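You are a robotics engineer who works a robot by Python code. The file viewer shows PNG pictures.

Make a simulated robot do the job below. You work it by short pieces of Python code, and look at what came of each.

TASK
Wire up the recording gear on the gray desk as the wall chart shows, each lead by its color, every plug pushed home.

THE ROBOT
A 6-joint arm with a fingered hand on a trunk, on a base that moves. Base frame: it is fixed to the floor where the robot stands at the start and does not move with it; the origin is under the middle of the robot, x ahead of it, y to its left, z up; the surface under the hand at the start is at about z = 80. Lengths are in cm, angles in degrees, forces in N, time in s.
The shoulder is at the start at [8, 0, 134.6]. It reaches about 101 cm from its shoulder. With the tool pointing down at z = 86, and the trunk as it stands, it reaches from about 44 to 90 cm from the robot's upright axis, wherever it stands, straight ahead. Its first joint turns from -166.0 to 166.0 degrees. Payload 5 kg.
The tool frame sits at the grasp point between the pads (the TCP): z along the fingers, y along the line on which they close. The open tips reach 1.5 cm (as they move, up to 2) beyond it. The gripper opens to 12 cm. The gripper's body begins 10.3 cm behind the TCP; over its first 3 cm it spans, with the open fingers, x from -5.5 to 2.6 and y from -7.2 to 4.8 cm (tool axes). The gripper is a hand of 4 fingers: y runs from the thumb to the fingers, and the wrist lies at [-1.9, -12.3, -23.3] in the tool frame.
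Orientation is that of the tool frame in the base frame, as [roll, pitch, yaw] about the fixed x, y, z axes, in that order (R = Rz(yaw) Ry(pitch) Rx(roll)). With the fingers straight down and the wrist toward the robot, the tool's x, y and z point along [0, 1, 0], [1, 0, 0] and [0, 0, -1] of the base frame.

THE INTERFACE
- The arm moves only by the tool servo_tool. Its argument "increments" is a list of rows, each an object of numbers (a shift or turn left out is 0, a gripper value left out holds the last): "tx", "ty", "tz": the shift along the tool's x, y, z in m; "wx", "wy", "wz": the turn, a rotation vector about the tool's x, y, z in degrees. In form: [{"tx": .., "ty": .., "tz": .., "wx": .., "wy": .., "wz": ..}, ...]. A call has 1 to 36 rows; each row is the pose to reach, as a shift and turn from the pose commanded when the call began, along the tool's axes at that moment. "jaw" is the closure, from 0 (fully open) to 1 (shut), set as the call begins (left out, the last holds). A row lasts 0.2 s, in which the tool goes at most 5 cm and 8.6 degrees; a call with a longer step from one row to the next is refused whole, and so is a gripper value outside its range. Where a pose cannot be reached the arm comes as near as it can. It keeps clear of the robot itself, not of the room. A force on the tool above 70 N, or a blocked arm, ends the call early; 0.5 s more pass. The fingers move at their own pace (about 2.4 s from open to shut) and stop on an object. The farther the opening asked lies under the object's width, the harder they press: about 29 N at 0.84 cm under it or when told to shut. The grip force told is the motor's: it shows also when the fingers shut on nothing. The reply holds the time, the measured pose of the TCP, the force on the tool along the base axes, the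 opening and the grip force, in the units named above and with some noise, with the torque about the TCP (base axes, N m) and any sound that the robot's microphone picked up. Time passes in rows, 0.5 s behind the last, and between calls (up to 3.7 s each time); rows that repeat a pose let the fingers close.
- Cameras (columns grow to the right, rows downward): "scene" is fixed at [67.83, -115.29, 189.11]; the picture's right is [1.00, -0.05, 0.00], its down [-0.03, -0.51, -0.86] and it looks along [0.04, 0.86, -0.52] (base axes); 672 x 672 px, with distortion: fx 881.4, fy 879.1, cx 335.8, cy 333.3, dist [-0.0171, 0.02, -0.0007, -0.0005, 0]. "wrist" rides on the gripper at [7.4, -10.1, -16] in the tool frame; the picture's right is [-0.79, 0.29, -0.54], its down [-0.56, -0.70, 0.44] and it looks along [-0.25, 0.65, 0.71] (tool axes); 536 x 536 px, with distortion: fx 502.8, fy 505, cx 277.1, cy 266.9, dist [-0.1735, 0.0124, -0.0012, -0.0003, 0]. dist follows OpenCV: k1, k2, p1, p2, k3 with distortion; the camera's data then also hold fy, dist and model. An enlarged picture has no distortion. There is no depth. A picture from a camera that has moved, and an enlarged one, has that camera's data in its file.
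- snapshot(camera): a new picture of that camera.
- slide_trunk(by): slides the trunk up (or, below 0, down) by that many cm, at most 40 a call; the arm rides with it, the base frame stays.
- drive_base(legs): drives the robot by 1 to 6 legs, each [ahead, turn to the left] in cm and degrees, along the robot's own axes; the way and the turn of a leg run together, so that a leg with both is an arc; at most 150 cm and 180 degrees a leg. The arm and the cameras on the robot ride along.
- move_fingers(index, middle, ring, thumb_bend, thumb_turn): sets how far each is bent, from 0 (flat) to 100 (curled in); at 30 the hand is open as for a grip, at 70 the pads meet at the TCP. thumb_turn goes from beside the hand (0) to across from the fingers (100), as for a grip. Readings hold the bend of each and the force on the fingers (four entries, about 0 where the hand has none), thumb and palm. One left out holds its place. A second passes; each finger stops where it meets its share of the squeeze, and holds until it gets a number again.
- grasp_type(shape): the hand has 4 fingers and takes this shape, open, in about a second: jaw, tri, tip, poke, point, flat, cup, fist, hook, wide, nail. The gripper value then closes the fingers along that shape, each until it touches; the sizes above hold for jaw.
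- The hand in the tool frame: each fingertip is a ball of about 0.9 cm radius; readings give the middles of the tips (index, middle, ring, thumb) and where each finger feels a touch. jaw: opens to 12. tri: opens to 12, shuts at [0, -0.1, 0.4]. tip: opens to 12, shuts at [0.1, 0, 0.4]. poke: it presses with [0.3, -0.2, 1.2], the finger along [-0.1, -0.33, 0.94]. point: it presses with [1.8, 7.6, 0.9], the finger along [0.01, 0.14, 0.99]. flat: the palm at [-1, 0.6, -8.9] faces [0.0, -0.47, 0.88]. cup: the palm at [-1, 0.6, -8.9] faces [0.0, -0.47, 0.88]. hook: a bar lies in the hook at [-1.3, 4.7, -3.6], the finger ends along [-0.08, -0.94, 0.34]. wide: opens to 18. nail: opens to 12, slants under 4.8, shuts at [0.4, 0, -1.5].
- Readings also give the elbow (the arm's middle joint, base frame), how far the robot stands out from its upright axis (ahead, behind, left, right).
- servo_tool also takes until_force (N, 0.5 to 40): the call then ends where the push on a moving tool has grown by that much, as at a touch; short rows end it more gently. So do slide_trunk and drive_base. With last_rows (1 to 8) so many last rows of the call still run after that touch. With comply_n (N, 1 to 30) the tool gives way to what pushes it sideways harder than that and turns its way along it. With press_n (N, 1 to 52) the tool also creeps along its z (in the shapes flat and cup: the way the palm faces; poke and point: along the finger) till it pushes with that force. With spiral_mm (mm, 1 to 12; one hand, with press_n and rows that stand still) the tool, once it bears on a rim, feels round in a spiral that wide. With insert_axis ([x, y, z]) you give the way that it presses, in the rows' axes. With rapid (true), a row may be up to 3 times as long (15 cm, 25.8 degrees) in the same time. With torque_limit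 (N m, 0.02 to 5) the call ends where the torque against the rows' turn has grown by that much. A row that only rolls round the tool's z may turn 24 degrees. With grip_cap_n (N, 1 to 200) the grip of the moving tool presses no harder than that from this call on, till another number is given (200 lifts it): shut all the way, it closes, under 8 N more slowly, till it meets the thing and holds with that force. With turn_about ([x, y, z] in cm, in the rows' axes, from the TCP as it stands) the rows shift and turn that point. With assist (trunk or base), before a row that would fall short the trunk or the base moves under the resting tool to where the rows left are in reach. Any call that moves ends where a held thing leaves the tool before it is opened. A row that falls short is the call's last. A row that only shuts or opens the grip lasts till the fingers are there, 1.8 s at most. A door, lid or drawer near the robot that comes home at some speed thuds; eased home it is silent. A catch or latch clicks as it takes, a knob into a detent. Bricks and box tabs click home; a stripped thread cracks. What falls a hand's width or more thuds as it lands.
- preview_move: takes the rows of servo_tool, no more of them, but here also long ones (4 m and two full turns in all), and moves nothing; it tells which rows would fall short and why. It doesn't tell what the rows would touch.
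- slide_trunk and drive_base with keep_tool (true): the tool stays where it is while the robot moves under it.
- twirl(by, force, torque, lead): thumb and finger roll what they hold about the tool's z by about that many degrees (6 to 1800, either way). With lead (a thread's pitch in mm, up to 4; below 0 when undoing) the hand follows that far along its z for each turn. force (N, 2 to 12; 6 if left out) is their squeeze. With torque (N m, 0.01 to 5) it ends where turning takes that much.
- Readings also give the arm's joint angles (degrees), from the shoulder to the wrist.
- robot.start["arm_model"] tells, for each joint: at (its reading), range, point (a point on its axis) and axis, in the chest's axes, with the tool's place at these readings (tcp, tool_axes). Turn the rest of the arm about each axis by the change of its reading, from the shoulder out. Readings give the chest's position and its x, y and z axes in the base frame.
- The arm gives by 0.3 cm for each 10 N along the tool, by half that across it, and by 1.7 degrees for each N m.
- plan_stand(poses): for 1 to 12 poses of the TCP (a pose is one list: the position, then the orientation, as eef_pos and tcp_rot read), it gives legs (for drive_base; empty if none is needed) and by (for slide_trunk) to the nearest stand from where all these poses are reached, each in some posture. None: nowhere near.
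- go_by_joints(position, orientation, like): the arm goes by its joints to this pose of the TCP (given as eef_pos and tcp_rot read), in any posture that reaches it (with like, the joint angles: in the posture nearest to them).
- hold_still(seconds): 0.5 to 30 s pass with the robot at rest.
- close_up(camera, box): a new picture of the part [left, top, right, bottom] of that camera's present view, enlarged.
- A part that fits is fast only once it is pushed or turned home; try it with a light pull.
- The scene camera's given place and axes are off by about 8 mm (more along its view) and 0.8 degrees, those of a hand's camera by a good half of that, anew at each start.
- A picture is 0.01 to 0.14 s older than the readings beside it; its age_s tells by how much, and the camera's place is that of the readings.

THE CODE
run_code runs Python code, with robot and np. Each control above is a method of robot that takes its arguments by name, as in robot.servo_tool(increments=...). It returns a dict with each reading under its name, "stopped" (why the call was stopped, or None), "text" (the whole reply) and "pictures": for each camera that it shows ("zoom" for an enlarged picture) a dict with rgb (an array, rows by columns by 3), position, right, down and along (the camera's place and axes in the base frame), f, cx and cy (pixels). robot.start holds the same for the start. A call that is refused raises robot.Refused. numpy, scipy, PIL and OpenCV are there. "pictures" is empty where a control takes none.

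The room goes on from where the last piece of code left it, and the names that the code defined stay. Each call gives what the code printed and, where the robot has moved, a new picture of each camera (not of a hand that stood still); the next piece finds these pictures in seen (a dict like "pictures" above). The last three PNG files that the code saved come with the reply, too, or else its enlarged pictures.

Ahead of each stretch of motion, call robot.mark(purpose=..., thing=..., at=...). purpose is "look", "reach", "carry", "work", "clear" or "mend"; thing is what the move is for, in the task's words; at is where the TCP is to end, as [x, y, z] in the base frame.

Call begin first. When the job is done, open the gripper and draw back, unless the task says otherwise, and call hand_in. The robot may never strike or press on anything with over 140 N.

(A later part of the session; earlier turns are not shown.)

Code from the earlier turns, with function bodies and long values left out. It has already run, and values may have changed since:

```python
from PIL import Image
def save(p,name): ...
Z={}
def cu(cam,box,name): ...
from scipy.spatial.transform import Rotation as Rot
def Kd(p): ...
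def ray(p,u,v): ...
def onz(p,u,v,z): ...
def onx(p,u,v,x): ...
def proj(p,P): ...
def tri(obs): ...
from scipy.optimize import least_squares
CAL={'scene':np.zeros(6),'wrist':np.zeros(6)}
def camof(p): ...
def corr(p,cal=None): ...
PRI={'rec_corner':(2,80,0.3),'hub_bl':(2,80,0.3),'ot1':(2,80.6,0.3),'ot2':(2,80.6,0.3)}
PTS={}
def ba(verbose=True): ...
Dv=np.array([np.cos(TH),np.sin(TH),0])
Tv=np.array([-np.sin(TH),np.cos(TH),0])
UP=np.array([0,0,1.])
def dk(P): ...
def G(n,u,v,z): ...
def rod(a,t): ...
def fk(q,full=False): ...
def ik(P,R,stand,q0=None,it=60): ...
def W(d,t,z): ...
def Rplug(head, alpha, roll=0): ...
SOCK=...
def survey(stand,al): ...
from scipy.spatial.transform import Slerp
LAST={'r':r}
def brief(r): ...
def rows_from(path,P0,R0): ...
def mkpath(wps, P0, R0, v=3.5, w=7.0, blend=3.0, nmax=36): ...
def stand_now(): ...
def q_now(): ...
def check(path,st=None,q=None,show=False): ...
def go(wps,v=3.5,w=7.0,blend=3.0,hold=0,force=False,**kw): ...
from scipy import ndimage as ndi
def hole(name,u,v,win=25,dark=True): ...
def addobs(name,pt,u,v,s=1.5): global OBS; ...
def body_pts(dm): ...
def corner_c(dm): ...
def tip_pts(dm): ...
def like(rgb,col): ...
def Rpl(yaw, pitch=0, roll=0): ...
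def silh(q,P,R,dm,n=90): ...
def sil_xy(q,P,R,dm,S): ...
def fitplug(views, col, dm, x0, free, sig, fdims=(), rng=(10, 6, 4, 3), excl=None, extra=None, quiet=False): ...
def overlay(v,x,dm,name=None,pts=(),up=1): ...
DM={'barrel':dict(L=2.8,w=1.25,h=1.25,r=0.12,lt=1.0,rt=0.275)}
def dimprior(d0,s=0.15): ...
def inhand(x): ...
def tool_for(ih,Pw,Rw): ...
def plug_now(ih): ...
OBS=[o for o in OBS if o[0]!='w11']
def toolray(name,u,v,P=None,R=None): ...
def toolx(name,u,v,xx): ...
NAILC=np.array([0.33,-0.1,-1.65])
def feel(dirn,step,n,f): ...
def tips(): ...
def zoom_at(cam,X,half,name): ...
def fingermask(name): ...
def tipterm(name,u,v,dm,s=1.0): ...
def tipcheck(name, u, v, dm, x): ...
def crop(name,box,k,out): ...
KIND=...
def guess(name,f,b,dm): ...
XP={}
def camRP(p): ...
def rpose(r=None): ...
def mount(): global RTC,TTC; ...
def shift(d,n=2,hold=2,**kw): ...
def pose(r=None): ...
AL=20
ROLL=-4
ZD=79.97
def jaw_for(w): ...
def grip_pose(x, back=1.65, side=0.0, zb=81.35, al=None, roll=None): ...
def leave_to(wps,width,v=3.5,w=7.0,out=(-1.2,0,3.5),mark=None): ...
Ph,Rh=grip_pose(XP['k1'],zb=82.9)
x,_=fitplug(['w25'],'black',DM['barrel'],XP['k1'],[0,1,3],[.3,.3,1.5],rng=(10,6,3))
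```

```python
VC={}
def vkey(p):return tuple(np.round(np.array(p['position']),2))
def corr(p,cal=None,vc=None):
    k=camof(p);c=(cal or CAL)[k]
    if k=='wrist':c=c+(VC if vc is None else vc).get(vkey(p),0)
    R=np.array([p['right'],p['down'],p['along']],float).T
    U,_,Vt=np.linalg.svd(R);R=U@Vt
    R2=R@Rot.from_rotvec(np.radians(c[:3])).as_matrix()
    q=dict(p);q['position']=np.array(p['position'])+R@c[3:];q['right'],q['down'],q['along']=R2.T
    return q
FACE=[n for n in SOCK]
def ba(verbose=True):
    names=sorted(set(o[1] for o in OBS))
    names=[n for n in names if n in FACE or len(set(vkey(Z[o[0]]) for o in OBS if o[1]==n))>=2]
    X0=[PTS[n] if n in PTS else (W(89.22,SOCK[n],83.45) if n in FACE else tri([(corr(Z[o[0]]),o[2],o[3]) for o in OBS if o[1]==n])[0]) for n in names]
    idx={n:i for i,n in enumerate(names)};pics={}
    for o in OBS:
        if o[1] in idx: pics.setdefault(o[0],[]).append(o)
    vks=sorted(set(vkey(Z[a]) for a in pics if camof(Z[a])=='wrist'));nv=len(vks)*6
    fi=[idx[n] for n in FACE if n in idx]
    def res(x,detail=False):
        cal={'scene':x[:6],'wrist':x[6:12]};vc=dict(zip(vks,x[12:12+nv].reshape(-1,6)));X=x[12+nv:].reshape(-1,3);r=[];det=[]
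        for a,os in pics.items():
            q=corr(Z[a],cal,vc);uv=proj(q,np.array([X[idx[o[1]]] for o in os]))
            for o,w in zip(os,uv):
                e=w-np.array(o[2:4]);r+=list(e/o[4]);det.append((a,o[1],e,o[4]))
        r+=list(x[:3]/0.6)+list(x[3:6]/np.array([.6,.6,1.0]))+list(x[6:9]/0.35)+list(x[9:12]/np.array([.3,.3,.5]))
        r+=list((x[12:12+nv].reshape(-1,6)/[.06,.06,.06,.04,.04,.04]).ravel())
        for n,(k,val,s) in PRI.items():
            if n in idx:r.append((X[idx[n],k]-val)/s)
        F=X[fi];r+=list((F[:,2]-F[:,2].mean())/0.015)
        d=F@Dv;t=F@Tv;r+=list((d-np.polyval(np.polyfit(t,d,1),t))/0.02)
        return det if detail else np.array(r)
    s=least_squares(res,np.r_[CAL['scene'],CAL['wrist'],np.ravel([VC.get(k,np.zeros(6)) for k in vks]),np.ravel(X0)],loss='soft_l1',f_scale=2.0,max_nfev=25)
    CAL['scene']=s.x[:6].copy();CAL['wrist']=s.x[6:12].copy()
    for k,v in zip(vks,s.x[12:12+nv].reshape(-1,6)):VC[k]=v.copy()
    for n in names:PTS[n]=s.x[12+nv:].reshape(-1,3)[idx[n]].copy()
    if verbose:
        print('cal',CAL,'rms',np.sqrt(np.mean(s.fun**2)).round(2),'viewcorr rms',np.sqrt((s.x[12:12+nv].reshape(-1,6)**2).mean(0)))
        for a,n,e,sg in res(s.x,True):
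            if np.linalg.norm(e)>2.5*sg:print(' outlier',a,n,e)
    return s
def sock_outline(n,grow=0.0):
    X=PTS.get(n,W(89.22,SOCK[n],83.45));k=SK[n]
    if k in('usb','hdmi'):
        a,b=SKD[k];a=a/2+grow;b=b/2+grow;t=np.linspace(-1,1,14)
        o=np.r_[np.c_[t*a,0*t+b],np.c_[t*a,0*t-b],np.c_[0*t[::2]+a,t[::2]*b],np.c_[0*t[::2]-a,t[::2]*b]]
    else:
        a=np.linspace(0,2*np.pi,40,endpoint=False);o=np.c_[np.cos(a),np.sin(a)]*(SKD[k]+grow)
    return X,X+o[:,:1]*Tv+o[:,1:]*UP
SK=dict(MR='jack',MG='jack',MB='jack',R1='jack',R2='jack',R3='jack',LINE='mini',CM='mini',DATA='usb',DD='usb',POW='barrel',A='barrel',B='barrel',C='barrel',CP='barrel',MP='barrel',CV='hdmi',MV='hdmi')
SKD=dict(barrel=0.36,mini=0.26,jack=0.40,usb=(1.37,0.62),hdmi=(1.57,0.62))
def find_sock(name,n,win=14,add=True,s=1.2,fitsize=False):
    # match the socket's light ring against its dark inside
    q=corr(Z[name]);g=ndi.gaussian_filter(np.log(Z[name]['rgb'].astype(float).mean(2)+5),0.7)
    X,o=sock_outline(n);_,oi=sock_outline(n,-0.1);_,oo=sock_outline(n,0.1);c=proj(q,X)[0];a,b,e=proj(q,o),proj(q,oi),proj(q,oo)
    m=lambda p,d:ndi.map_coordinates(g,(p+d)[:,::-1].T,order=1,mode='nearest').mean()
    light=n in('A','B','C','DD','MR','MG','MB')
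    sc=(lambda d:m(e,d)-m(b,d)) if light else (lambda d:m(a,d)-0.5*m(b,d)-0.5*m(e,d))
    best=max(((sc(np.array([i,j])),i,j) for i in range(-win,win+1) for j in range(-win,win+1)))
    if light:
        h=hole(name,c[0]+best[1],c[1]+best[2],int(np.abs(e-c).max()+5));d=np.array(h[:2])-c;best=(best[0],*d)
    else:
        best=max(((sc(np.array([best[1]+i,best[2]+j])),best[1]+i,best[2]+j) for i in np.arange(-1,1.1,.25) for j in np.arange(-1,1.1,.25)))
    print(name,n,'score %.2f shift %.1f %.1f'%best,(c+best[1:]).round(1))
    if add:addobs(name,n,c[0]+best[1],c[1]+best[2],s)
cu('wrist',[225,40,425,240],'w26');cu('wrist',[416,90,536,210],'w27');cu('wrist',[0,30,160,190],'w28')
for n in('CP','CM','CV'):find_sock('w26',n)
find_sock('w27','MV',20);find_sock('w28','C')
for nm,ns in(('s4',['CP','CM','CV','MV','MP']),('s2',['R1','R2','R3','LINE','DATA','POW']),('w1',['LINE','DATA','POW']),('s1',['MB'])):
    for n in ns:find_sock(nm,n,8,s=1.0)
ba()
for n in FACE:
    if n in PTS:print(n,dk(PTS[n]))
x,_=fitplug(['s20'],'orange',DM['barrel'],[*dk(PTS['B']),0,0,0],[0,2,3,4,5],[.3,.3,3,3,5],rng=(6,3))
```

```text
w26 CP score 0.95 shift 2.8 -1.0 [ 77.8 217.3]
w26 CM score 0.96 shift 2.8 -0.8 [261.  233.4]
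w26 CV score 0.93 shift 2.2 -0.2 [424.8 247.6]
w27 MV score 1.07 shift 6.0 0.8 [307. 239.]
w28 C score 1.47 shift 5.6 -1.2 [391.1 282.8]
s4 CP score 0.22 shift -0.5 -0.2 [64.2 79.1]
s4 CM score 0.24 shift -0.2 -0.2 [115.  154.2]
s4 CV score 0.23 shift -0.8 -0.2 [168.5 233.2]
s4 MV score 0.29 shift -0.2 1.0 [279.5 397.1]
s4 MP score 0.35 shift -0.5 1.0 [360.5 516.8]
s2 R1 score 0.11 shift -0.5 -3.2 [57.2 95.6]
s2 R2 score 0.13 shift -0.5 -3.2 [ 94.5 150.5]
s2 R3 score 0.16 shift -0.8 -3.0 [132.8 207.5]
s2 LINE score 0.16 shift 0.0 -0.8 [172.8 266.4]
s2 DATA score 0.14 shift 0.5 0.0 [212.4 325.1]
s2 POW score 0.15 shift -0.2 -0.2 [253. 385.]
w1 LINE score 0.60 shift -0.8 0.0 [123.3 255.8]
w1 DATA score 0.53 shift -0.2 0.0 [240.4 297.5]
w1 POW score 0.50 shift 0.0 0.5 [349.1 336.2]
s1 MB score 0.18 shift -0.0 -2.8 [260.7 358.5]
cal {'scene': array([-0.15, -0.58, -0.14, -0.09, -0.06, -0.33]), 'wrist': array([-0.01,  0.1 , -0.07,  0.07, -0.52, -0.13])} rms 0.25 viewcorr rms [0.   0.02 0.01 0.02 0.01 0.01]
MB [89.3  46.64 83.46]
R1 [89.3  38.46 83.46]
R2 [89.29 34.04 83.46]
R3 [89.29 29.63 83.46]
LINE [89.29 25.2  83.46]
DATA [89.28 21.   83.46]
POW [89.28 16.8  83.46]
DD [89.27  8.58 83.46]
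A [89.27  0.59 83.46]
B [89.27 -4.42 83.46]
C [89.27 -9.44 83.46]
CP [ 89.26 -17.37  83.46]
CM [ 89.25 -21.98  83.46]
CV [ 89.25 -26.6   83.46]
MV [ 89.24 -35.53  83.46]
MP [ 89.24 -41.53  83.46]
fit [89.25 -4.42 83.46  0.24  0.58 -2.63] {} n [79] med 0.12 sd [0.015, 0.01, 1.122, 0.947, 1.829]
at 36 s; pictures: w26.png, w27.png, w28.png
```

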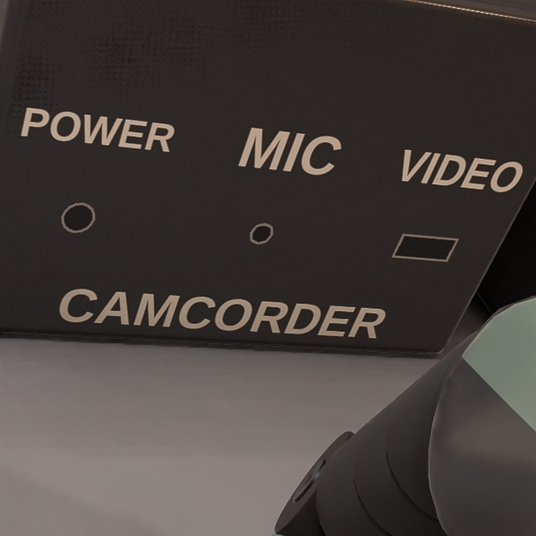

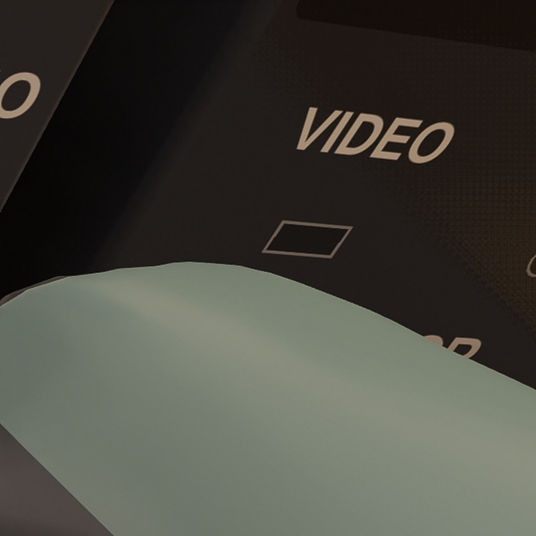

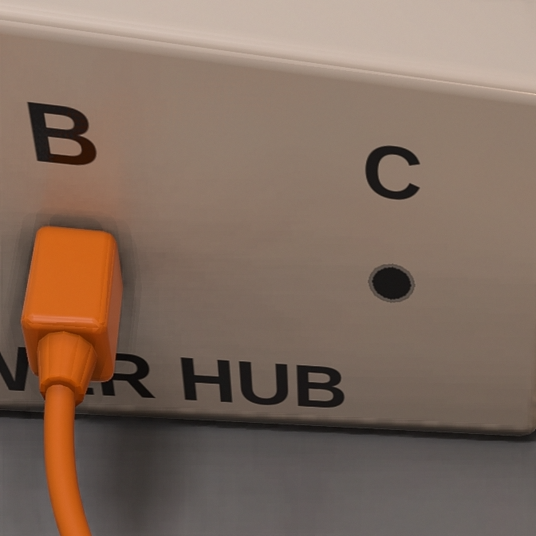

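```python
NAILC=np.array([0.33,-0.08,-1.58])
def down_axis():return [float(a) for a in pose()[1].T@(-UP)]
def grab(x,thing,side=0.0,back=1.65,cap=14,zb=81.3,close=True,**kw):
    Pg,Rg=grip_pose(x,back,side,zb,**kw)
    robot.mark(purpose='reach',thing=thing,at=[float(a) for a in Pg])
    P0,R0=pose();Pm=Pg.copy();Pm[2]=max(Pg[2]+0.6*(P0[2]-Pg[2]),Pg[2])
    r=go([(Pm,Rg),(Pg,Rg)],v=0.8,blend=0.4,until_force=5)
    r=brief(robot.servo_tool(increments=[dict(tx=0)]*2,press_n=3,insert_axis=down_axis()));tips()
    if close:shut(cap)
def shut(cap=14):
    r=brief(robot.servo_tool(increments=[dict(tx=0)]*5,jaw=1.0,grip_cap_n=cap,press_n=3,insert_axis=down_axis()));tips()
x,_=fitplug(['w25'],'black',DM['barrel'],XP['k1'],[0,1,3],[.3,.3,1.5],rng=(10,6,3));XP['k1']=x
grab(x,'black lead plug',side=-0.15,close=False)
zoom_at('wrist',W(*x[:3])-Rpl(58)@[1.2,0,0],110,'w29')
```

```text
fit [ 74.52 -13.27  80.55  58.43   0.     0.  ] {} n [56] med 0.15 sd [0.007, 0.006, 0.29]
t 37.5 stop: None | DTz [ 73.85 -14.39  79.75] rot [176.1, -20.2, 76.7] | F(DTz) [-1.04  0.    2.5 ] w 2.15 gf 0.0 q [-2.0, 8.8, 0.0, 96.5, 5.0, -60.7, 22.3]
   > joints allow a turn about the tool's z of: [160.0, -160.0]
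t 38.1 stop: None | DTz [ 73.83 -14.38  79.74] rot [176.1, -20.2, 76.7] | F(DTz) [-1.31  0.5   3.3 ] w 2.15 gf 0.0 q [-2.0, 8.8, 0.0, 96.5, 5.0, -60.8, 22.3]
   > mean force: [-1.16, 0.1, 2.78]
   > joints allow a turn about the tool's z of: [160.0, -160.0]
tips [[75.37, -15.56, 81.41], [71.87, -13.61, 81.34]] [0.34, 1.97, -1.49] [0.25, -2.03, -1.72] [0.1, 0.1, 0.0, 0.1, 0.0, 0.0]
at 38 s; pictures: scene, wrist, w29.png
```

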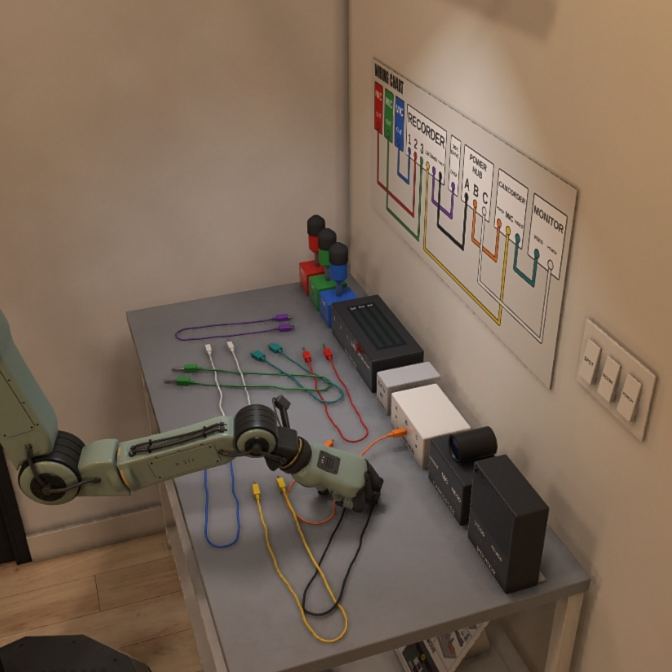

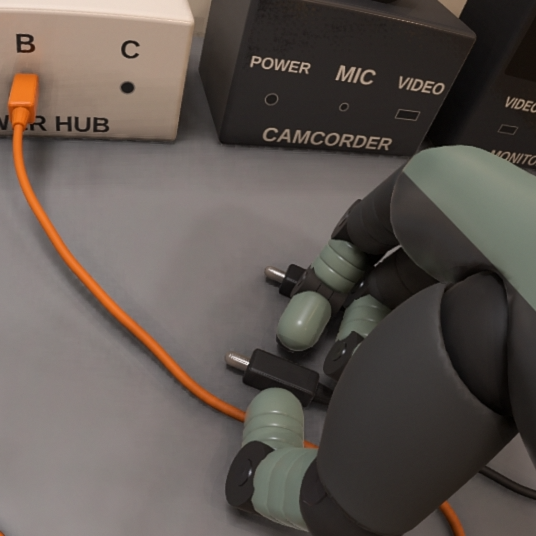

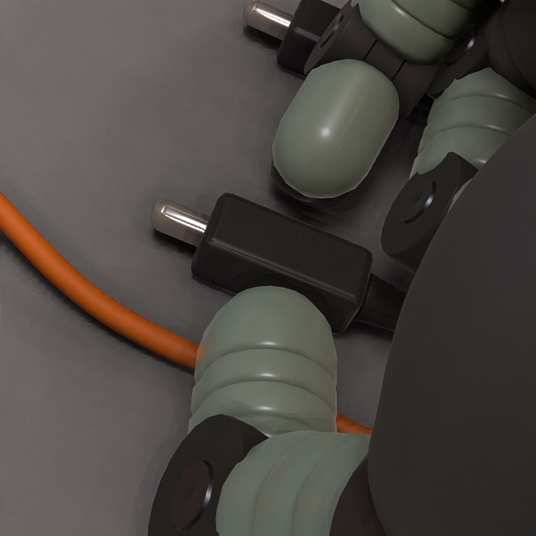

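```python
print(LAST['r']['wrist_torque'],dk(np.array(LAST['r']['wrist_torque'])))
P,R=pose();print('torque about the plug axis',np.array(LAST['r']['wrist_torque'])@Rpl(58)[:,0])
zoom_at('wrist',W(*XP['k2'][:3]),50,'w30');overlay('w30',XP['k2']+[0.05,0.12,0,0,0,0],DM['barrel'])
zoom_at('scene',W(*XP['k2'][:3])-Rpl(58)@[2,0,0],28,'s21');overlay('s21',XP['k2'],DM['barrel'])
```

```text
[0.0, 0.03, 0.0] [0.01 0.03 0.  ]
torque about the plug axis 0.02895049483416934
at 38 s; pictures: w30_o.png, s21.png, s21_o.png
```

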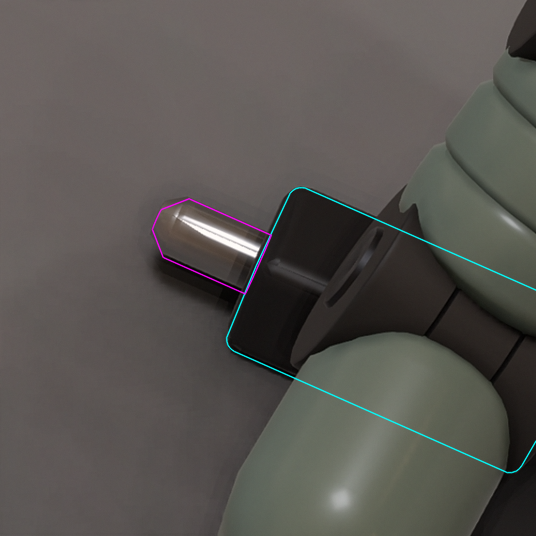

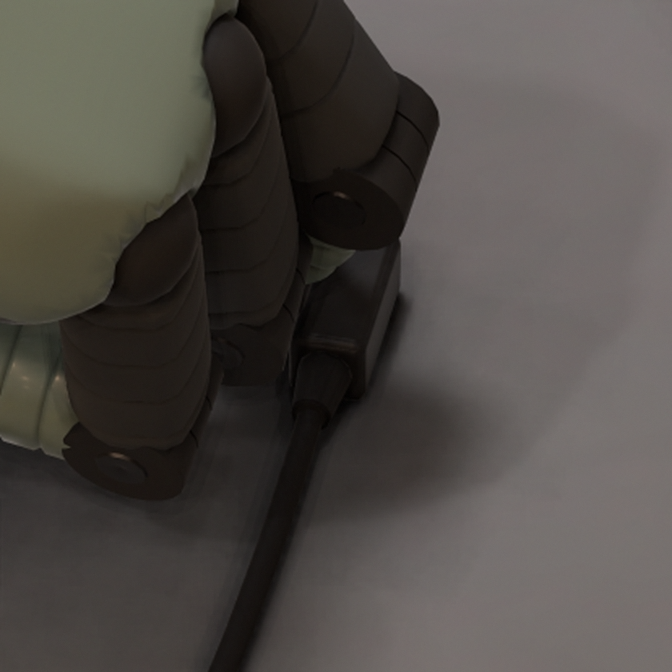

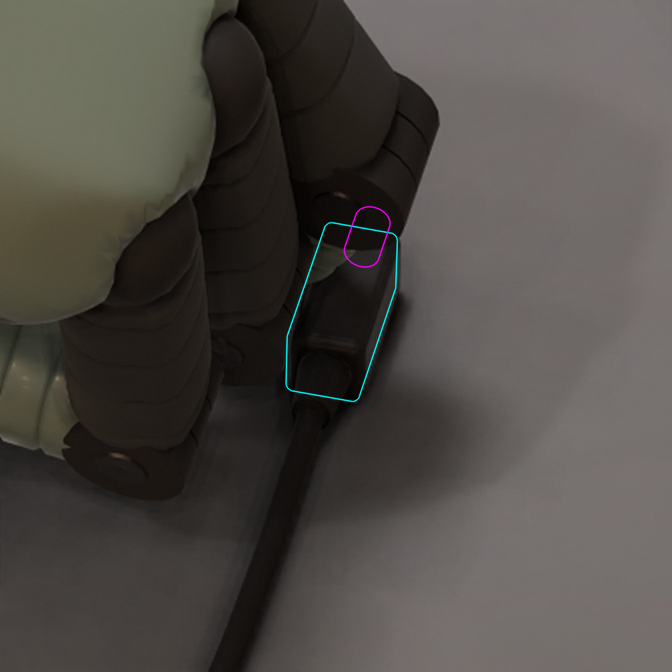

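```python
P,R=pose();pv=P+R@np.array([0.25,-2.03,-1.72]);Q=rod(Rpl(58.4)[:,0],np.radians(4.5))
go([(pv+Q@(P-pv),Q@R)],v=1,w=3)
shut(14)
zoom_at('wrist',W(*x[:3])-Rpl(58)@[1.0,0,0],70,'w31')
def finger_excl(name,pad=0.0):
    # picture discs of the two finger balls, to leave out of the edge fit
    P,R=pose();q=corr(Z[name]);out=[]
    for i in(0,3):
        X=P+R@np.array(LAST['r']['fingertips'][i]);uv=proj(q,X)[0];rr=(0.92+pad)*q['f']/((X-q['position'])@q['along'])
        out.append([uv[0]-rr,uv[1]-(rr*1.6 if i==0 else rr*0.9),uv[0]+rr,uv[1]+(rr*0.95 if i==0 else rr*3)] if i==3 else [uv[0]-rr*0.75,uv[1]-rr*1.6,uv[0]+rr*0.6,uv[1]+rr*1.15])
    return {name:out}
xg,_=fitplug(['w31'],'black',DM['barrel'],x,[0,1,2,3,4,5],[.5,.5,.03,5,1,3],rng=(20,14,10,6,3),excl=finger_excl('w31'));overlay('w31',xg,DM['barrel'])
IH=inhand(xg);print(IH[0])
```

```text
t 39.1 stop: None | DTz [ 73.72 -14.3   79.64] rot [-179.4, -19.8, 75.0] | F(DTz) [-0.04  0.22  4.  ] w 2.11 gf 0.2 q [-1.7, 10.9, 0.0, 95.2, 5.7, -65.6, 22.8]
   > joints allow a turn about the tool's z of: [140.0, -130.0]
t 41.1 stop: None | DTz [ 73.67 -14.34  79.63] rot [-179.4, -19.8, 75.0] | F(DTz) [-0.98  0.92  2.3 ] w 0.56 gf 13.6 q [-1.6, 10.9, 0.0, 95.3, 5.7, -65.7, 22.7]
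   > mean force: [-1.24, 0.22, 2.77]
   > touch: [[0.3, 0.44, -1.15], -, -, [0.18, -0.81, -1.27]]
   > joints allow a turn about the tool's z of: [140.0, -130.0]
tips [[74.67, -14.89, 81.1], [72.17, -13.91, 81.36]] [0.67, 1.11, -1.37] [0.3, -1.53, -1.75] [11.8, 0.1, 0.0, 0.0, 12.3, 0.0]
touch [[73.95, -14.77, 80.78], None, None, [72.81, -14.25, 80.86]]
fit [ 74.14 -13.23  80.35  61.7   -1.3    0.46] {} n [45] med 0.27 sd [0.015, 0.016, 0.037, 0.441, 0.695, 1.034]
[ 1.48 -0.2  -0.27]
at 41 s; pictures: scene, wrist, w31.png, w31_o.png
```

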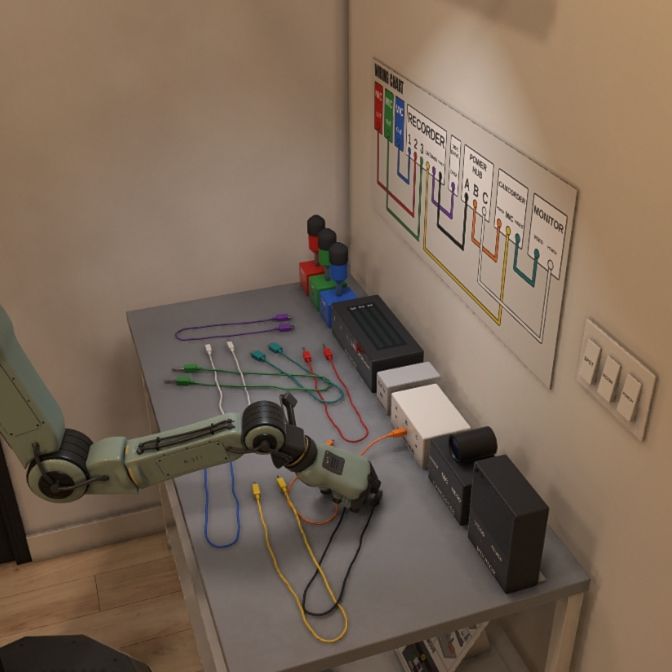

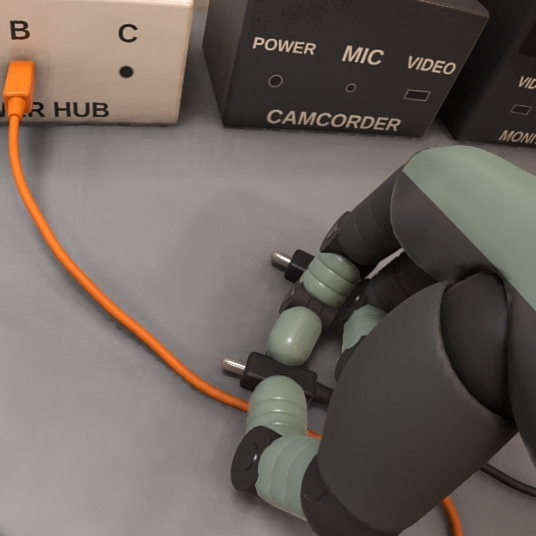

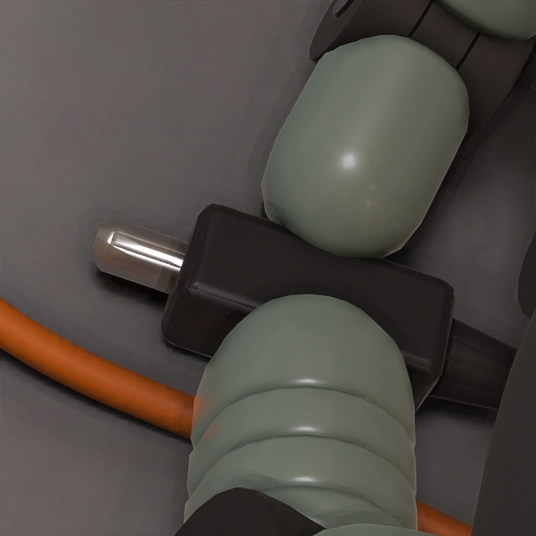

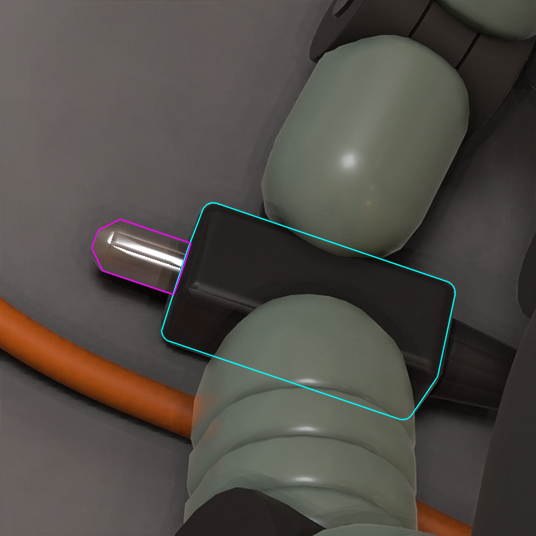

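```python
import inspect
def fitplug(views,col,dm,x0,free,sig,fdims=(),rng=(10,6,4,3),excl=None,extra=None,quiet=False,xs=None):
    x=np.array(x0 if xs is None else xs,float);dm=dict(dm);LK={v:ndi.gaussian_filter(like(Z[v]['rgb'],col),0.8) for v in views};Q={v:corr(Z[v]) for v in views}
    def unpack(p):
        y=x.copy();y[list(free)]=p[:len(free)];d=dict(dm)
        for k,val in zip(fdims,p[len(free):]):d[k]=val
        return y,d
    for rg in rng:
        E=[]
        for v in views:
            P,R=W(*x[:3]),Rpl(*x[3:]);S=silh(Q[v],P,R,dm);xy=sil_xy(Q[v],P,R,dm,S);keep=[];tg=[]
            ss=np.arange(-rg-2,rg+2.01,0.25)
            for s_,p_ in zip(S,xy):
                if excl and any(b[0]<=p_[0]<=b[2] and b[1]<=p_[1]<=b[3] for b in excl.get(v,[])):continue
                pr=ndi.map_coordinates(LK[v],[p_[1]+ss*s_[3][1],p_[0]+ss*s_[3][0]],order=1,mode='nearest');gd=pr[:-12]-pr[12:];k=np.argmax(gd)
                if gd[k]>0.2 and 0<k<len(gd)-1:
                    m=(gd>0.8*gd[k])&(np.abs(np.arange(len(gd))-k)<10);keep.append(s_);tg.append(p_+s_[3]*np.average(ss[6:-6][m],weights=gd[m]))
            if keep:E.append((v,keep,np.array(tg)))
        fs=max(1.0,rg/5)
        def res(p):
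            y,d=unpack(p);P,R=W(*y[:3]),Rpl(*y[3:]);r=[]
            for v,S,tg in E:
                e=((sil_xy(Q[v],P,R,d,S)-tg)*np.array([s_[3] for s_ in S])).sum(1)/fs;r+=list(0.5*np.sign(e)*np.sqrt(np.log1p(e*e)))
            r+=list((y[list(free)]-np.array(x0)[list(free)])/np.array(sig))
            if extra:r+=list(extra(y,d))
            return np.array(r)
        s=least_squares(res,np.r_[x[list(free)],[dm[k] for k in fdims]])
        x,dm=unpack(s.x)
    if not quiet:print('fit',x,{k:round(float(dm[k]),3) for k in fdims},'n',[len(e[1]) for e in E],'med',(2*np.median(np.abs(s.fun))).round(2),'sd',np.sqrt(np.diag(np.linalg.pinv(s.jac.T@s.jac))).round(2).tolist())
    return x,dm
HBOX=[208,312,348,452]
HELD={}
def held_on_desk(col,x,name):
    dm0=DM[KIND[col]];cu('wrist',HBOX if KIND[col]!='jack' else [168,292,348,472],name);x=np.array(x,float);x[2]=ZD+dm0['h']/2;x[4:]=0
    ex=finger_excl(name);x1,_=fitplug([name],col,dm0,x,[0,1,3],[.5,.5,5],rng=(24,16,10),excl=ex,quiet=True)
    xg,dm=fitplug([name],col,dm0,x1,[0,1,2,3,4,5],[.5,.5,.02,5,0.7,2],fdims=('L','w','h'),rng=(8,5,3),excl=ex,extra=lambda y,d:[(d['L']-dm0['L'])/.05,(d['w']-dm0['w'])/.02,(d['h']-dm0['h'])/.02])
    overlay(name,xg,dm);HELD.update(col=col,dm=dm,ih=inhand(xg),pic=name,ih0=inhand(xg));print('in hand',HELD['ih'][0],'touch',LAST['r'].get('touch'))
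    return xg
def gripy(ih):
    # tool-y of the plug's axis where the fingers hold it
    p,R=ih;a=R[:,0];t=(np.array([0.3,0,-1.2])-p)@a;return (p+a*t)[1]
def held_in_air(name,sy=0.04):
    col,dm=HELD['col'],HELD['dm'];cu('wrist',HBOX if KIND[col]!='jack' else [168,292,348,472],name);x0=plug_now(HELD['ih']);y0=gripy(HELD['ih0'])
    xg,_=fitplug([name],col,dm,x0,[0,1,2,3,4,5],[.5,.5,.5,5,4,3],rng=(20,12,6,3),excl=finger_excl(name),extra=lambda y,d:[(gripy(inhand(y))-y0)/sy])
    print('expected',x0);overlay(name,xg,dm);HELD['ih']=inhand(xg);HELD['air']=name
    a,b=Z[HELD['pic']]['rgb'],Z[name]['rgb'];Image.fromarray(np.hstack([a,b,np.array(Image.open(name+'_o.png'))])).save(name+'_o.png')
    return xg
def pre_pose(n,gap,roll=0):
    return tool_for(HELD['ih'],PTS[n]-(gap+HELD['dm']['lt'])*Dv,Rpl(0,0,roll))
xg=held_on_desk('black',x,'w32')
Pt,Rt=pre_pose('A',1.3,-10);P0,R0=pose()
Rm=Slerp([0,1],Rot.from_matrix([R0,Rt]))([0.75]).as_matrix()[0]
robot.mark(purpose='carry',thing='black lead plug to power hub A',at=[float(a) for a in Pt])
r=go([(P0+[0,0,6.5],R0),(Pt-4*Dv+[0,0,4],Rm),(Pt-1*Dv+[0,0,.3],Rt),(Pt,Rt)],v=2.2,w=7,blend=2,hold=1);tips()
xg=held_in_air('w33');zoom_at('scene',PTS['A']-1.2*Dv,28,'s22');overlay('s22',xg,HELD['dm'],pts=[PTS['A']])
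```

```text
fit [ 74.03 -13.17  80.55  62.26  -0.29   0.67] {'L': 2.777, 'w': 1.154, 'h': 1.153} n [38] med 0.4 sd [0.02, 0.01, 0.02, 0.54, 0.66, 1.92, 0.01, 0.02, 0.02]
in hand [ 1.54 -0.33 -0.45] touch [[0.3, 0.44, -1.15], None, None, [0.18, -0.81, -1.27]]
t 44.9 stop: None | DTz [85.93  0.31 82.68] rot [169.4, -20.2, 16.7] | F(DTz) [ 0.64 -0.3   0.3 ] w 0.49 gf 13.7 q [-35.6, 47.1, 0.0, 35.2, -50.9, -86.2, 123.5]
   > touch: [[0.45, 0.37, -1.32], -, -, [0.53, -0.76, -1.25]]
   > joints allow a turn about the tool's z of: [10.0, -210.0]
tips [[85.91, -0.38, 84.19], [85.59, 2.17, 83.98]] [0.69, 0.99, -1.37] [0.3, -1.53, -1.75] [12.2, 0.1, 0.1, 0.0, 12.1, 0.1]
touch [[85.75, 0.22, 83.96], None, None, [85.92, 1.32, 83.73]]
fit [ 87.19   0.77  83.23   2.74  -2.19 -11.85] {} n [39] med 0.47 sd [0.01, 0.04, 0.05, 1.16, 1.36, 1.61]
expected [87.11  0.75 83.42  0.04 -0.06 -9.79]
at 45 s; pictures: scene, wrist, w33_o.png, s22.png, s22_o.png
```

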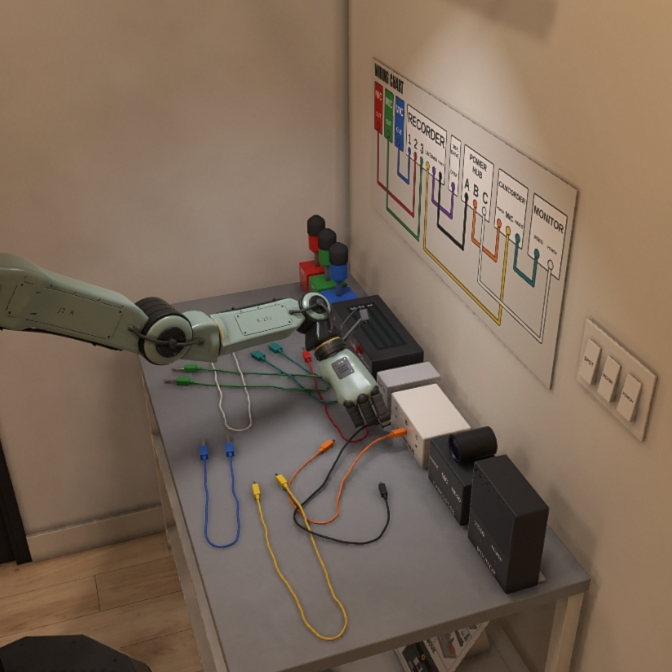

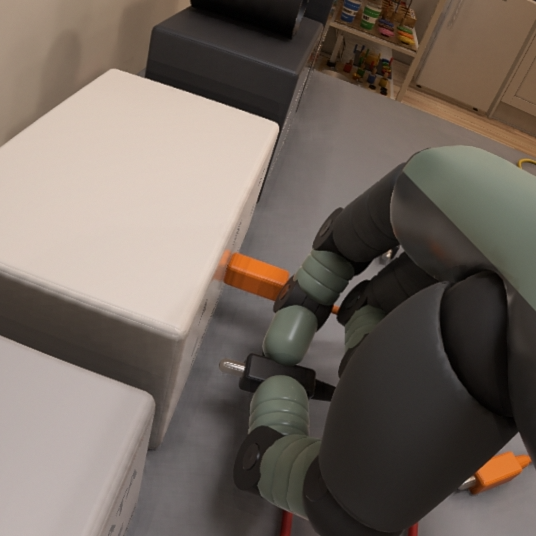

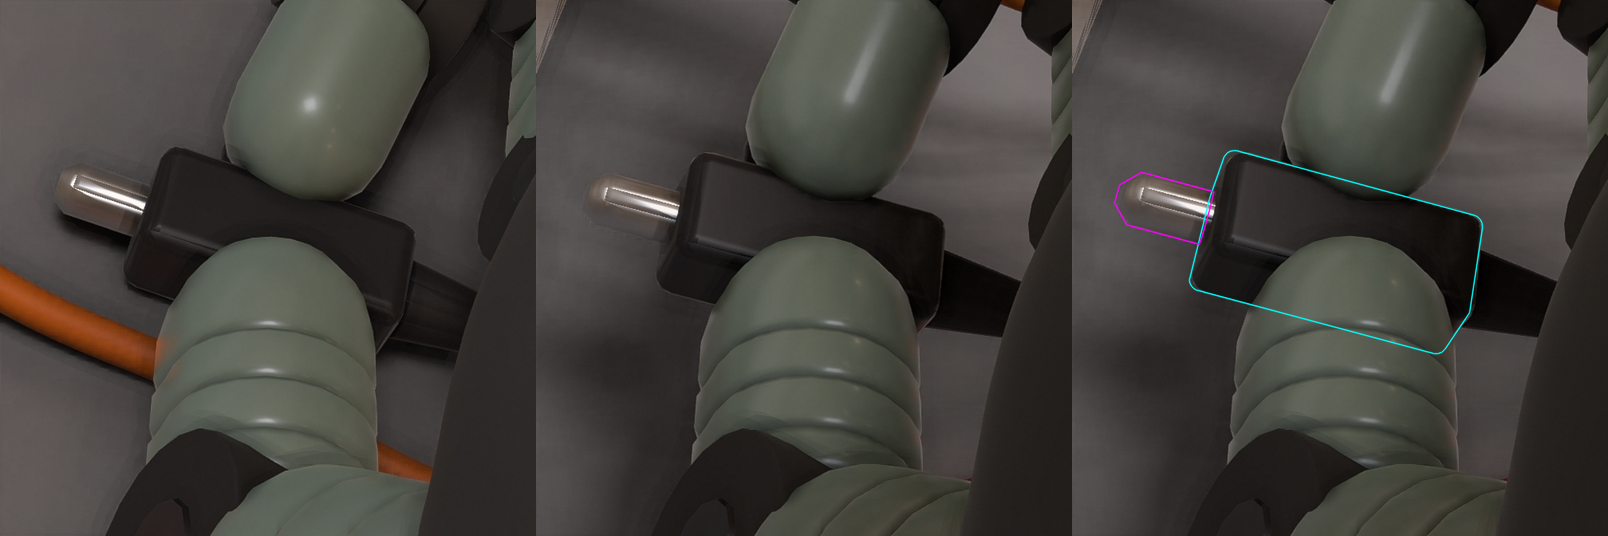

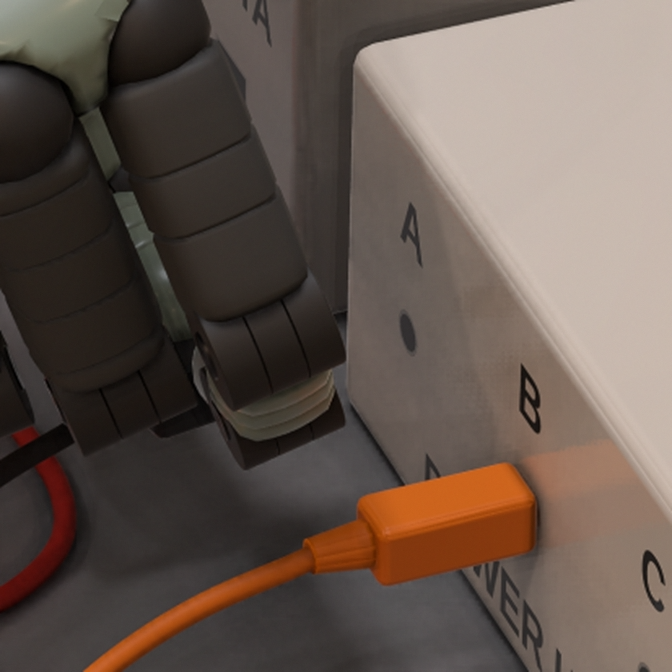

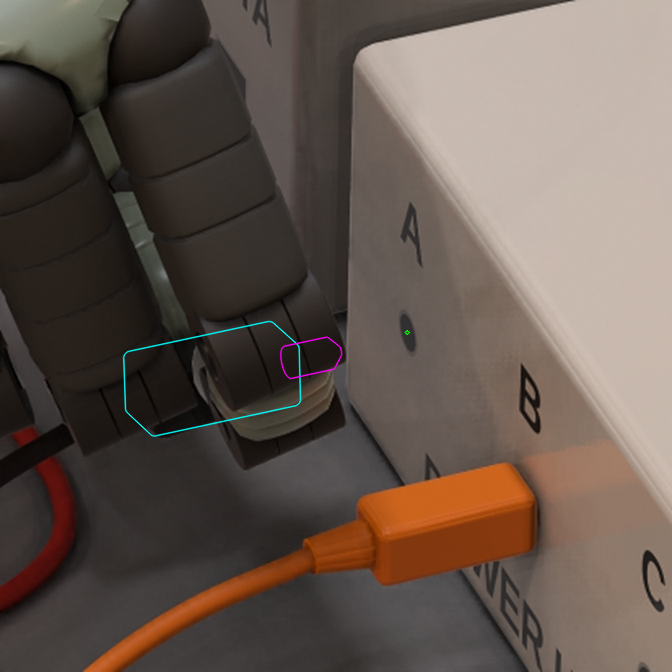

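```python
def set_held(x):HELD['ih']=inhand(np.array(x,float))
def push(n,thing,over=0.55,fmax=15,gap=0.35,step=0.2,dz=0.0,dt=0.0):
    dm=HELD['dm'];roll=0 if 'tw' in dm else plug_now(HELD['ih'])[5]
    P1,R1=tool_for(HELD['ih'],PTS[n]-(dm['lt']+gap)*Dv+dz*UP+dt*Tv,Rpl(0,0,roll));dist=dm['lt']+gap+over;k=int(np.ceil(dist/step))
    robot.mark(purpose='work',thing=thing,at=[float(a) for a in P1+(dm['lt']+gap)*Dv])
    P0,R0=pose();path=mkpath([(P1,R1)],P0,R0,v=0.5,w=3)+[(P1+Dv*dist*(i+1)/k,R1) for i in range(k)]
    worst,mdq,q=check(path);assert worst<0.3,worst
    r=brief(robot.servo_tool(increments=rows_from(path,P0,R0),until_force=fmax));tips();print('plug if rigid',plug_now(HELD['ih']),'socket',dk(PTS[n]))
    cu('wrist',HBOX,'wp');return r
set_held([87.15,0.8,83.34,3.5,-0.7,-11])
r=push('A','push black plug into power hub A')
```

```text
Traceback (most recent call last):
  File "code44", line 12, in <module>
    r=push('A','push black plug into power hub A')
  File "code44", line 8, in push
    worst,mdq,q=check(path);assert worst<0.3,worst
                                   ^^^^^^^^^
AssertionError: 1.3523378207537353
at 45 s; pictures: none, as the robot has not moved
```

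```python
def ins_pose(n,roll=0,ih=None,extra=0.5):
    return tool_for(ih or HELD['ih'],PTS.get(n,W(89.3,SOCK[n]+.25,83.46))+extra*Dv,Rpl(0,0,roll))
st=stand_now()
for zc in (134.6,128,124,120):
    print(zc)
    for n,ro in (('A',-11),('C',10),('CP',-18),('CM',-18),('CV',0),('MV',0),('MP',5)):
        q,e,ps=ik(*ins_pose(n,ro),(st[0],st[1],st[2],zc),q_now());print('  ',n,q.round(0),round(e,1),dk(ps[2]).round(0))
    for k in('t1','w1','y1','y2','o1'):
        q,e,ps=ik(*grip_pose(XP[k],roll=0),(st[0],st[1],st[2],zc),q_now());print('  ',k,q.round(0),round(e,1),dk(ps[2]).round(0))
```

```text
134.6
   A [-35.  62.   5. -52. -77. 138.] 1.3 [ 49.   7. 114.]
   C [-20.  45.  48. -29. -83. 110.] 0.0 [ 46.  -3. 108.]
   CP [-22.  50.  25. -60. -75. 124.] 0.0 [ 49.  -2. 112.]
   CM [-18.  49.  27. -60. -73. 121.] 0.0 [ 48.  -4. 111.]
   CV [ -9.  47.  41. -38. -72. 104.] 0.0 [ 47.  -9. 109.]
   MV [ -1.  53.  28. -38. -62. 102.] 0.0 [ 48. -14. 113.]
   MP [  5.  65.   5. -34. -49. 101.] 1.2 [ 49. -18. 116.]
   t1 [-46.  25.  73.  15. -60.   8.] 0.0 [ 33.   6. 100.]
   w1 [-67.  18.  85. -22. -68.  64.] 0.0 [25.  8. 97.]
   y1 [  6.  -7. 116.  26. -76.  -8.] 0.0 [14. -4. 94.]
   y2 [  3.  -1. 109.  25. -75.  -6.] 0.0 [18. -6. 94.]
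   o1 [-24.  10.  97. -20. -70.  61.] 0.0 [25. -3. 95.]
128
   A [-35.  54.  32. -51. -91. 123.] 0.0 [ 48.   7. 107.]
   C [-20.  45.  58. -29. -92. 105.] 0.0 [ 46.  -3. 102.]
   CP [-22.  45.  47. -57. -84. 110.] 0.0 [ 46.  -2. 102.]
   CM [-18.  45.  48. -57. -81. 107.] 0.0 [ 46.  -4. 102.]
   CV [ -9.  46.  53. -36. -81.  96.] 0.0 [ 46.  -9. 102.]
   MV [ -1.  50.  45. -34. -74.  92.] 0.0 [ 47. -14. 105.]
   MP [  5.  58.  32. -28. -67.  89.] 0.0 [ 49. -18. 109.]
   t1 [-46.  27.  82.  14. -70.  11.] 0.0 [34.  6. 93.]
   w1 [-67.  20.  93. -21. -77.  60.] 0.0 [26.  9. 91.]
   y1 [  6.  -4. 125.  25. -87.  -3.] 0.0 [16. -5. 87.]
   y2 [  3.   2. 118.  24. -86.  -1.] 0.0 [20. -6. 87.]
   o1 [-24.  12. 105. -19. -80.  57.] 0.0 [27. -3. 89.]
124
   A [-35.  53.  42. -51. -96. 116.] 0.0 [ 48.   6. 102.]
   C [-20.  46.  62. -29. -97. 102.] 0.0 [47. -3. 99.]
   CP [-22.  45.  54. -57. -88. 104.] 0.0 [46. -2. 98.]
   CM [-18.  44.  55. -56. -85. 101.] 0.0 [46. -4. 98.]
   CV [ -9.  47.  59. -36. -86.  93.] 0.0 [47. -9. 99.]
   MV [ -1.  50.  51. -34. -79.  89.] 0.0 [ 47. -14. 101.]
   MP [  5.  57.  40. -27. -74.  86.] 0.0 [ 48. -18. 105.]
   t1 [-46.  28.  87.  14. -76.  12.] 0.0 [35.  6. 90.]
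   w1 [-67.  22.  98. -20. -83.  58.] 0.0 [27. 10. 88.]
   y1 [  6.  -1. 129.  25. -93.   1.] 0.0 [17. -6. 83.]
   y2 [  3.   5. 122.  24. -92.   1.] 0.0 [22. -7. 84.]
   o1 [-24.  14. 109. -19. -86.  55.] 0.0 [29. -3. 86.]
120
   A [ -35.   53.   48.  -52. -100.  111.] 0.0 [48.  6. 99.]
   C [ -20.   48.   66.  -30. -101.  100.] 0.0 [48. -2. 96.]
   CP [-22.  46.  59. -57. -91.  99.] 0.0 [46. -2. 94.]
   CM [-18.  45.  60. -56. -88.  96.] 0.0 [46. -4. 94.]
   CV [ -9.  48.  63. -36. -90.  89.] 0.0 [47. -9. 96.]
   MV [ -1.  51.  56. -33. -84.  86.] 0.0 [ 48. -14.  98.]
   MP [  5.  57.  46. -27. -79.  83.] 0.0 [ 49. -18. 101.]
   t1 [-46.  31.  90.  13. -81.  14.] 0.0 [36.  7. 87.]
   w1 [-67.  24. 101. -20. -88.  56.] 0.0 [28. 11. 85.]
   y1 [   6.    2.  133.   26. -100.    4.] 0.0 [20. -7. 79.]
   y2 [  3.   8. 126.  24. -98.   4.] 0.0 [24. -8. 80.]
   o1 [-24.  17. 113. -19. -92.  53.] 0.0 [30. -2. 82.]
at 45 s; pictures: none, as the robot has not moved
```

```python
robot.mark(purpose='carry',thing='black lead plug to power hub A',at=[float(a) for a in pose()[0]])
r=brief(robot.slide_trunk(by=-6.5,keep_tool=True));print(plug_now(HELD['ih']))
cu('wrist',HBOX,'w34');print(np.abs(Z['w34']['rgb'].astype(float)-Z['w33']['rgb'])[140:330,50:420].mean())
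r=push('A','push black plug into power hub A')
```

```text
t 46.5 stop: None | DTz [85.82  0.32 82.66] rot [169.6, -20.2, 16.7] | F(DTz) [-0.38  0.12 -0.2 ] w 0.49 gf 14.1 q [-35.6, 44.8, 0.0, 50.4, -50.9, -94.3, 113.4]
   > touch: [[0.5, 0.4, -1.25], -, -, [0.42, -0.76, -1.32]]
[ 87.28   0.7   83.34   3.57  -0.8  -10.94]
2.328715030820294
t 49.4 stop: None | DTz [88.18  0.47 82.81] rot [169.5, -21.4, 13.0] | F(DTz) [-7.92  0.41  2.7 ] w 0.48 gf 14.3 q [-35.2, 53.5, 0.0, 33.3, -50.8, -90.9, 122.7]
   > touch: [[0.15, 0.54, -1.03], -, -, [-0.02, -0.73, -1.1]]
   > joints allow a turn about the tool's z of: [0.0, -210.0]
tips [[88.06, -0.36, 84.38], [88.05, 2.12, 84.17]] [0.47, 1.06, -1.4] [0.23, -1.4, -1.72] [15.5, 0.0, 0.0, 0.0, 14.2, 0.0]
touch [[87.96, 0.09, 83.84], None, None, [87.94, 1.35, 83.63]]
plug if rigid [ 89.6    0.78  83.59  -0.04   0.32 -10.98] socket [89.27  0.59 83.46]
at 49 s; pictures: scene, wrist, w34.png, wp.png
```

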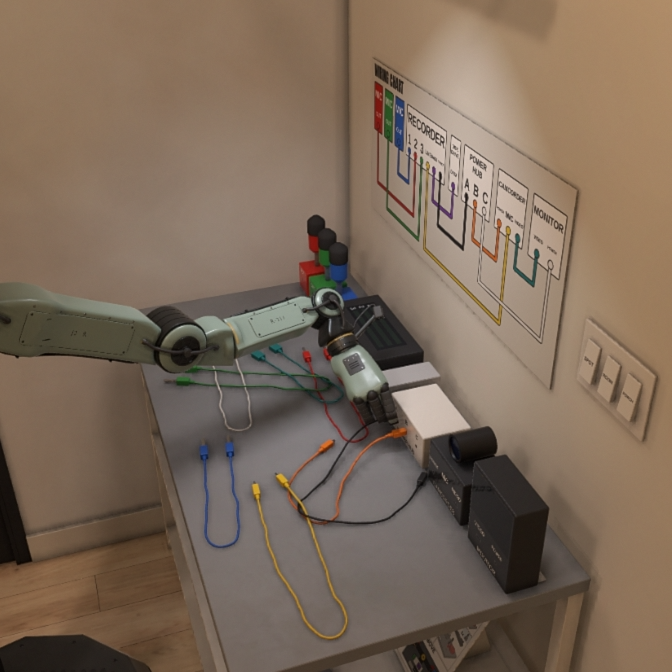

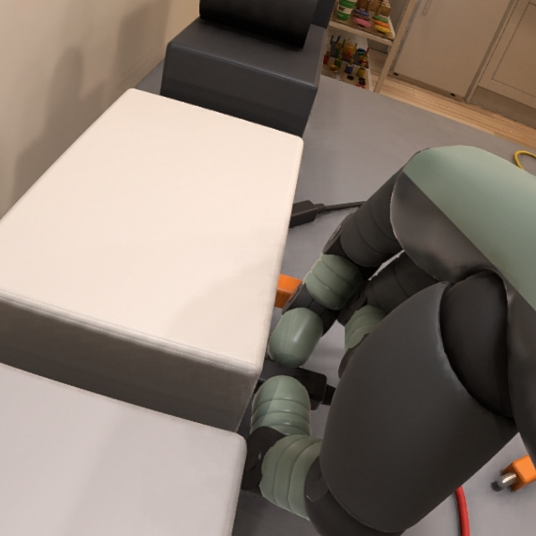

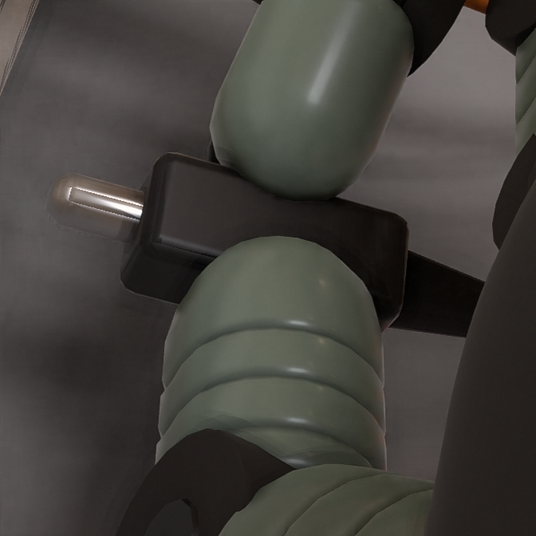

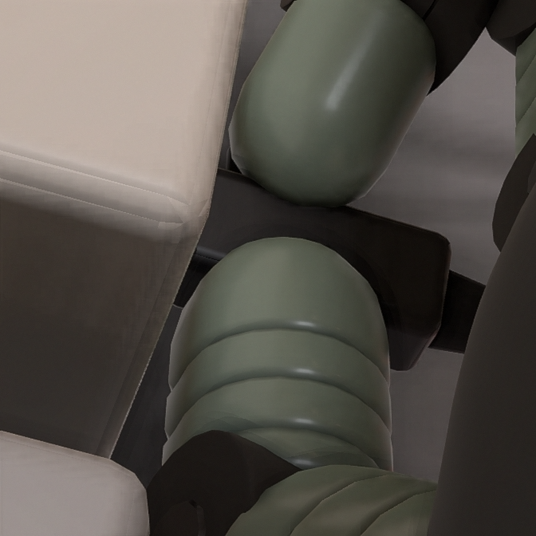

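```python
def depth_fit(n,name='wp',roll=None):
    col,dm=HELD['col'],HELD['dm'];x0=plug_now(HELD['ih']);x0[:3]=dk(PTS[n]);x0[3:5]=0
    q=corr(Z[name]);ex=finger_excl(name);fe=proj(q,PTS[n]-0.9*Dv)[0][0];ex[name].append([0,0,fe,536])
    best=None
    for d0 in(0,-0.3,-0.6):
        xs=x0.copy();xs[0]+=d0
        xg,_=fitplug([name],col,dm,x0,[0,1,2,3,4],[1,.15,.1,2,2],rng=(16,10,6,3),excl=ex,xs=xs,quiet=True);print(xg)
        if best is None:best=xg
    overlay(name,best,dm,pts=[PTS[n]]);print('gap to face %.2f'%(dk(PTS[n])[0]-best[0]));return best
depth_fit('A')
zoom_at('scene',W(82,-8,81),56,'s23')
```

```text
[ 89.29   0.65  83.44  -1.69  -0.45 -10.98]
[ 88.91   0.66  83.43  -0.81   0.47 -10.98]
[ 88.91   0.66  83.43  -0.8    0.48 -10.98]
gap to face -0.02
at 49 s; pictures: wp_o.png, s23.png
```

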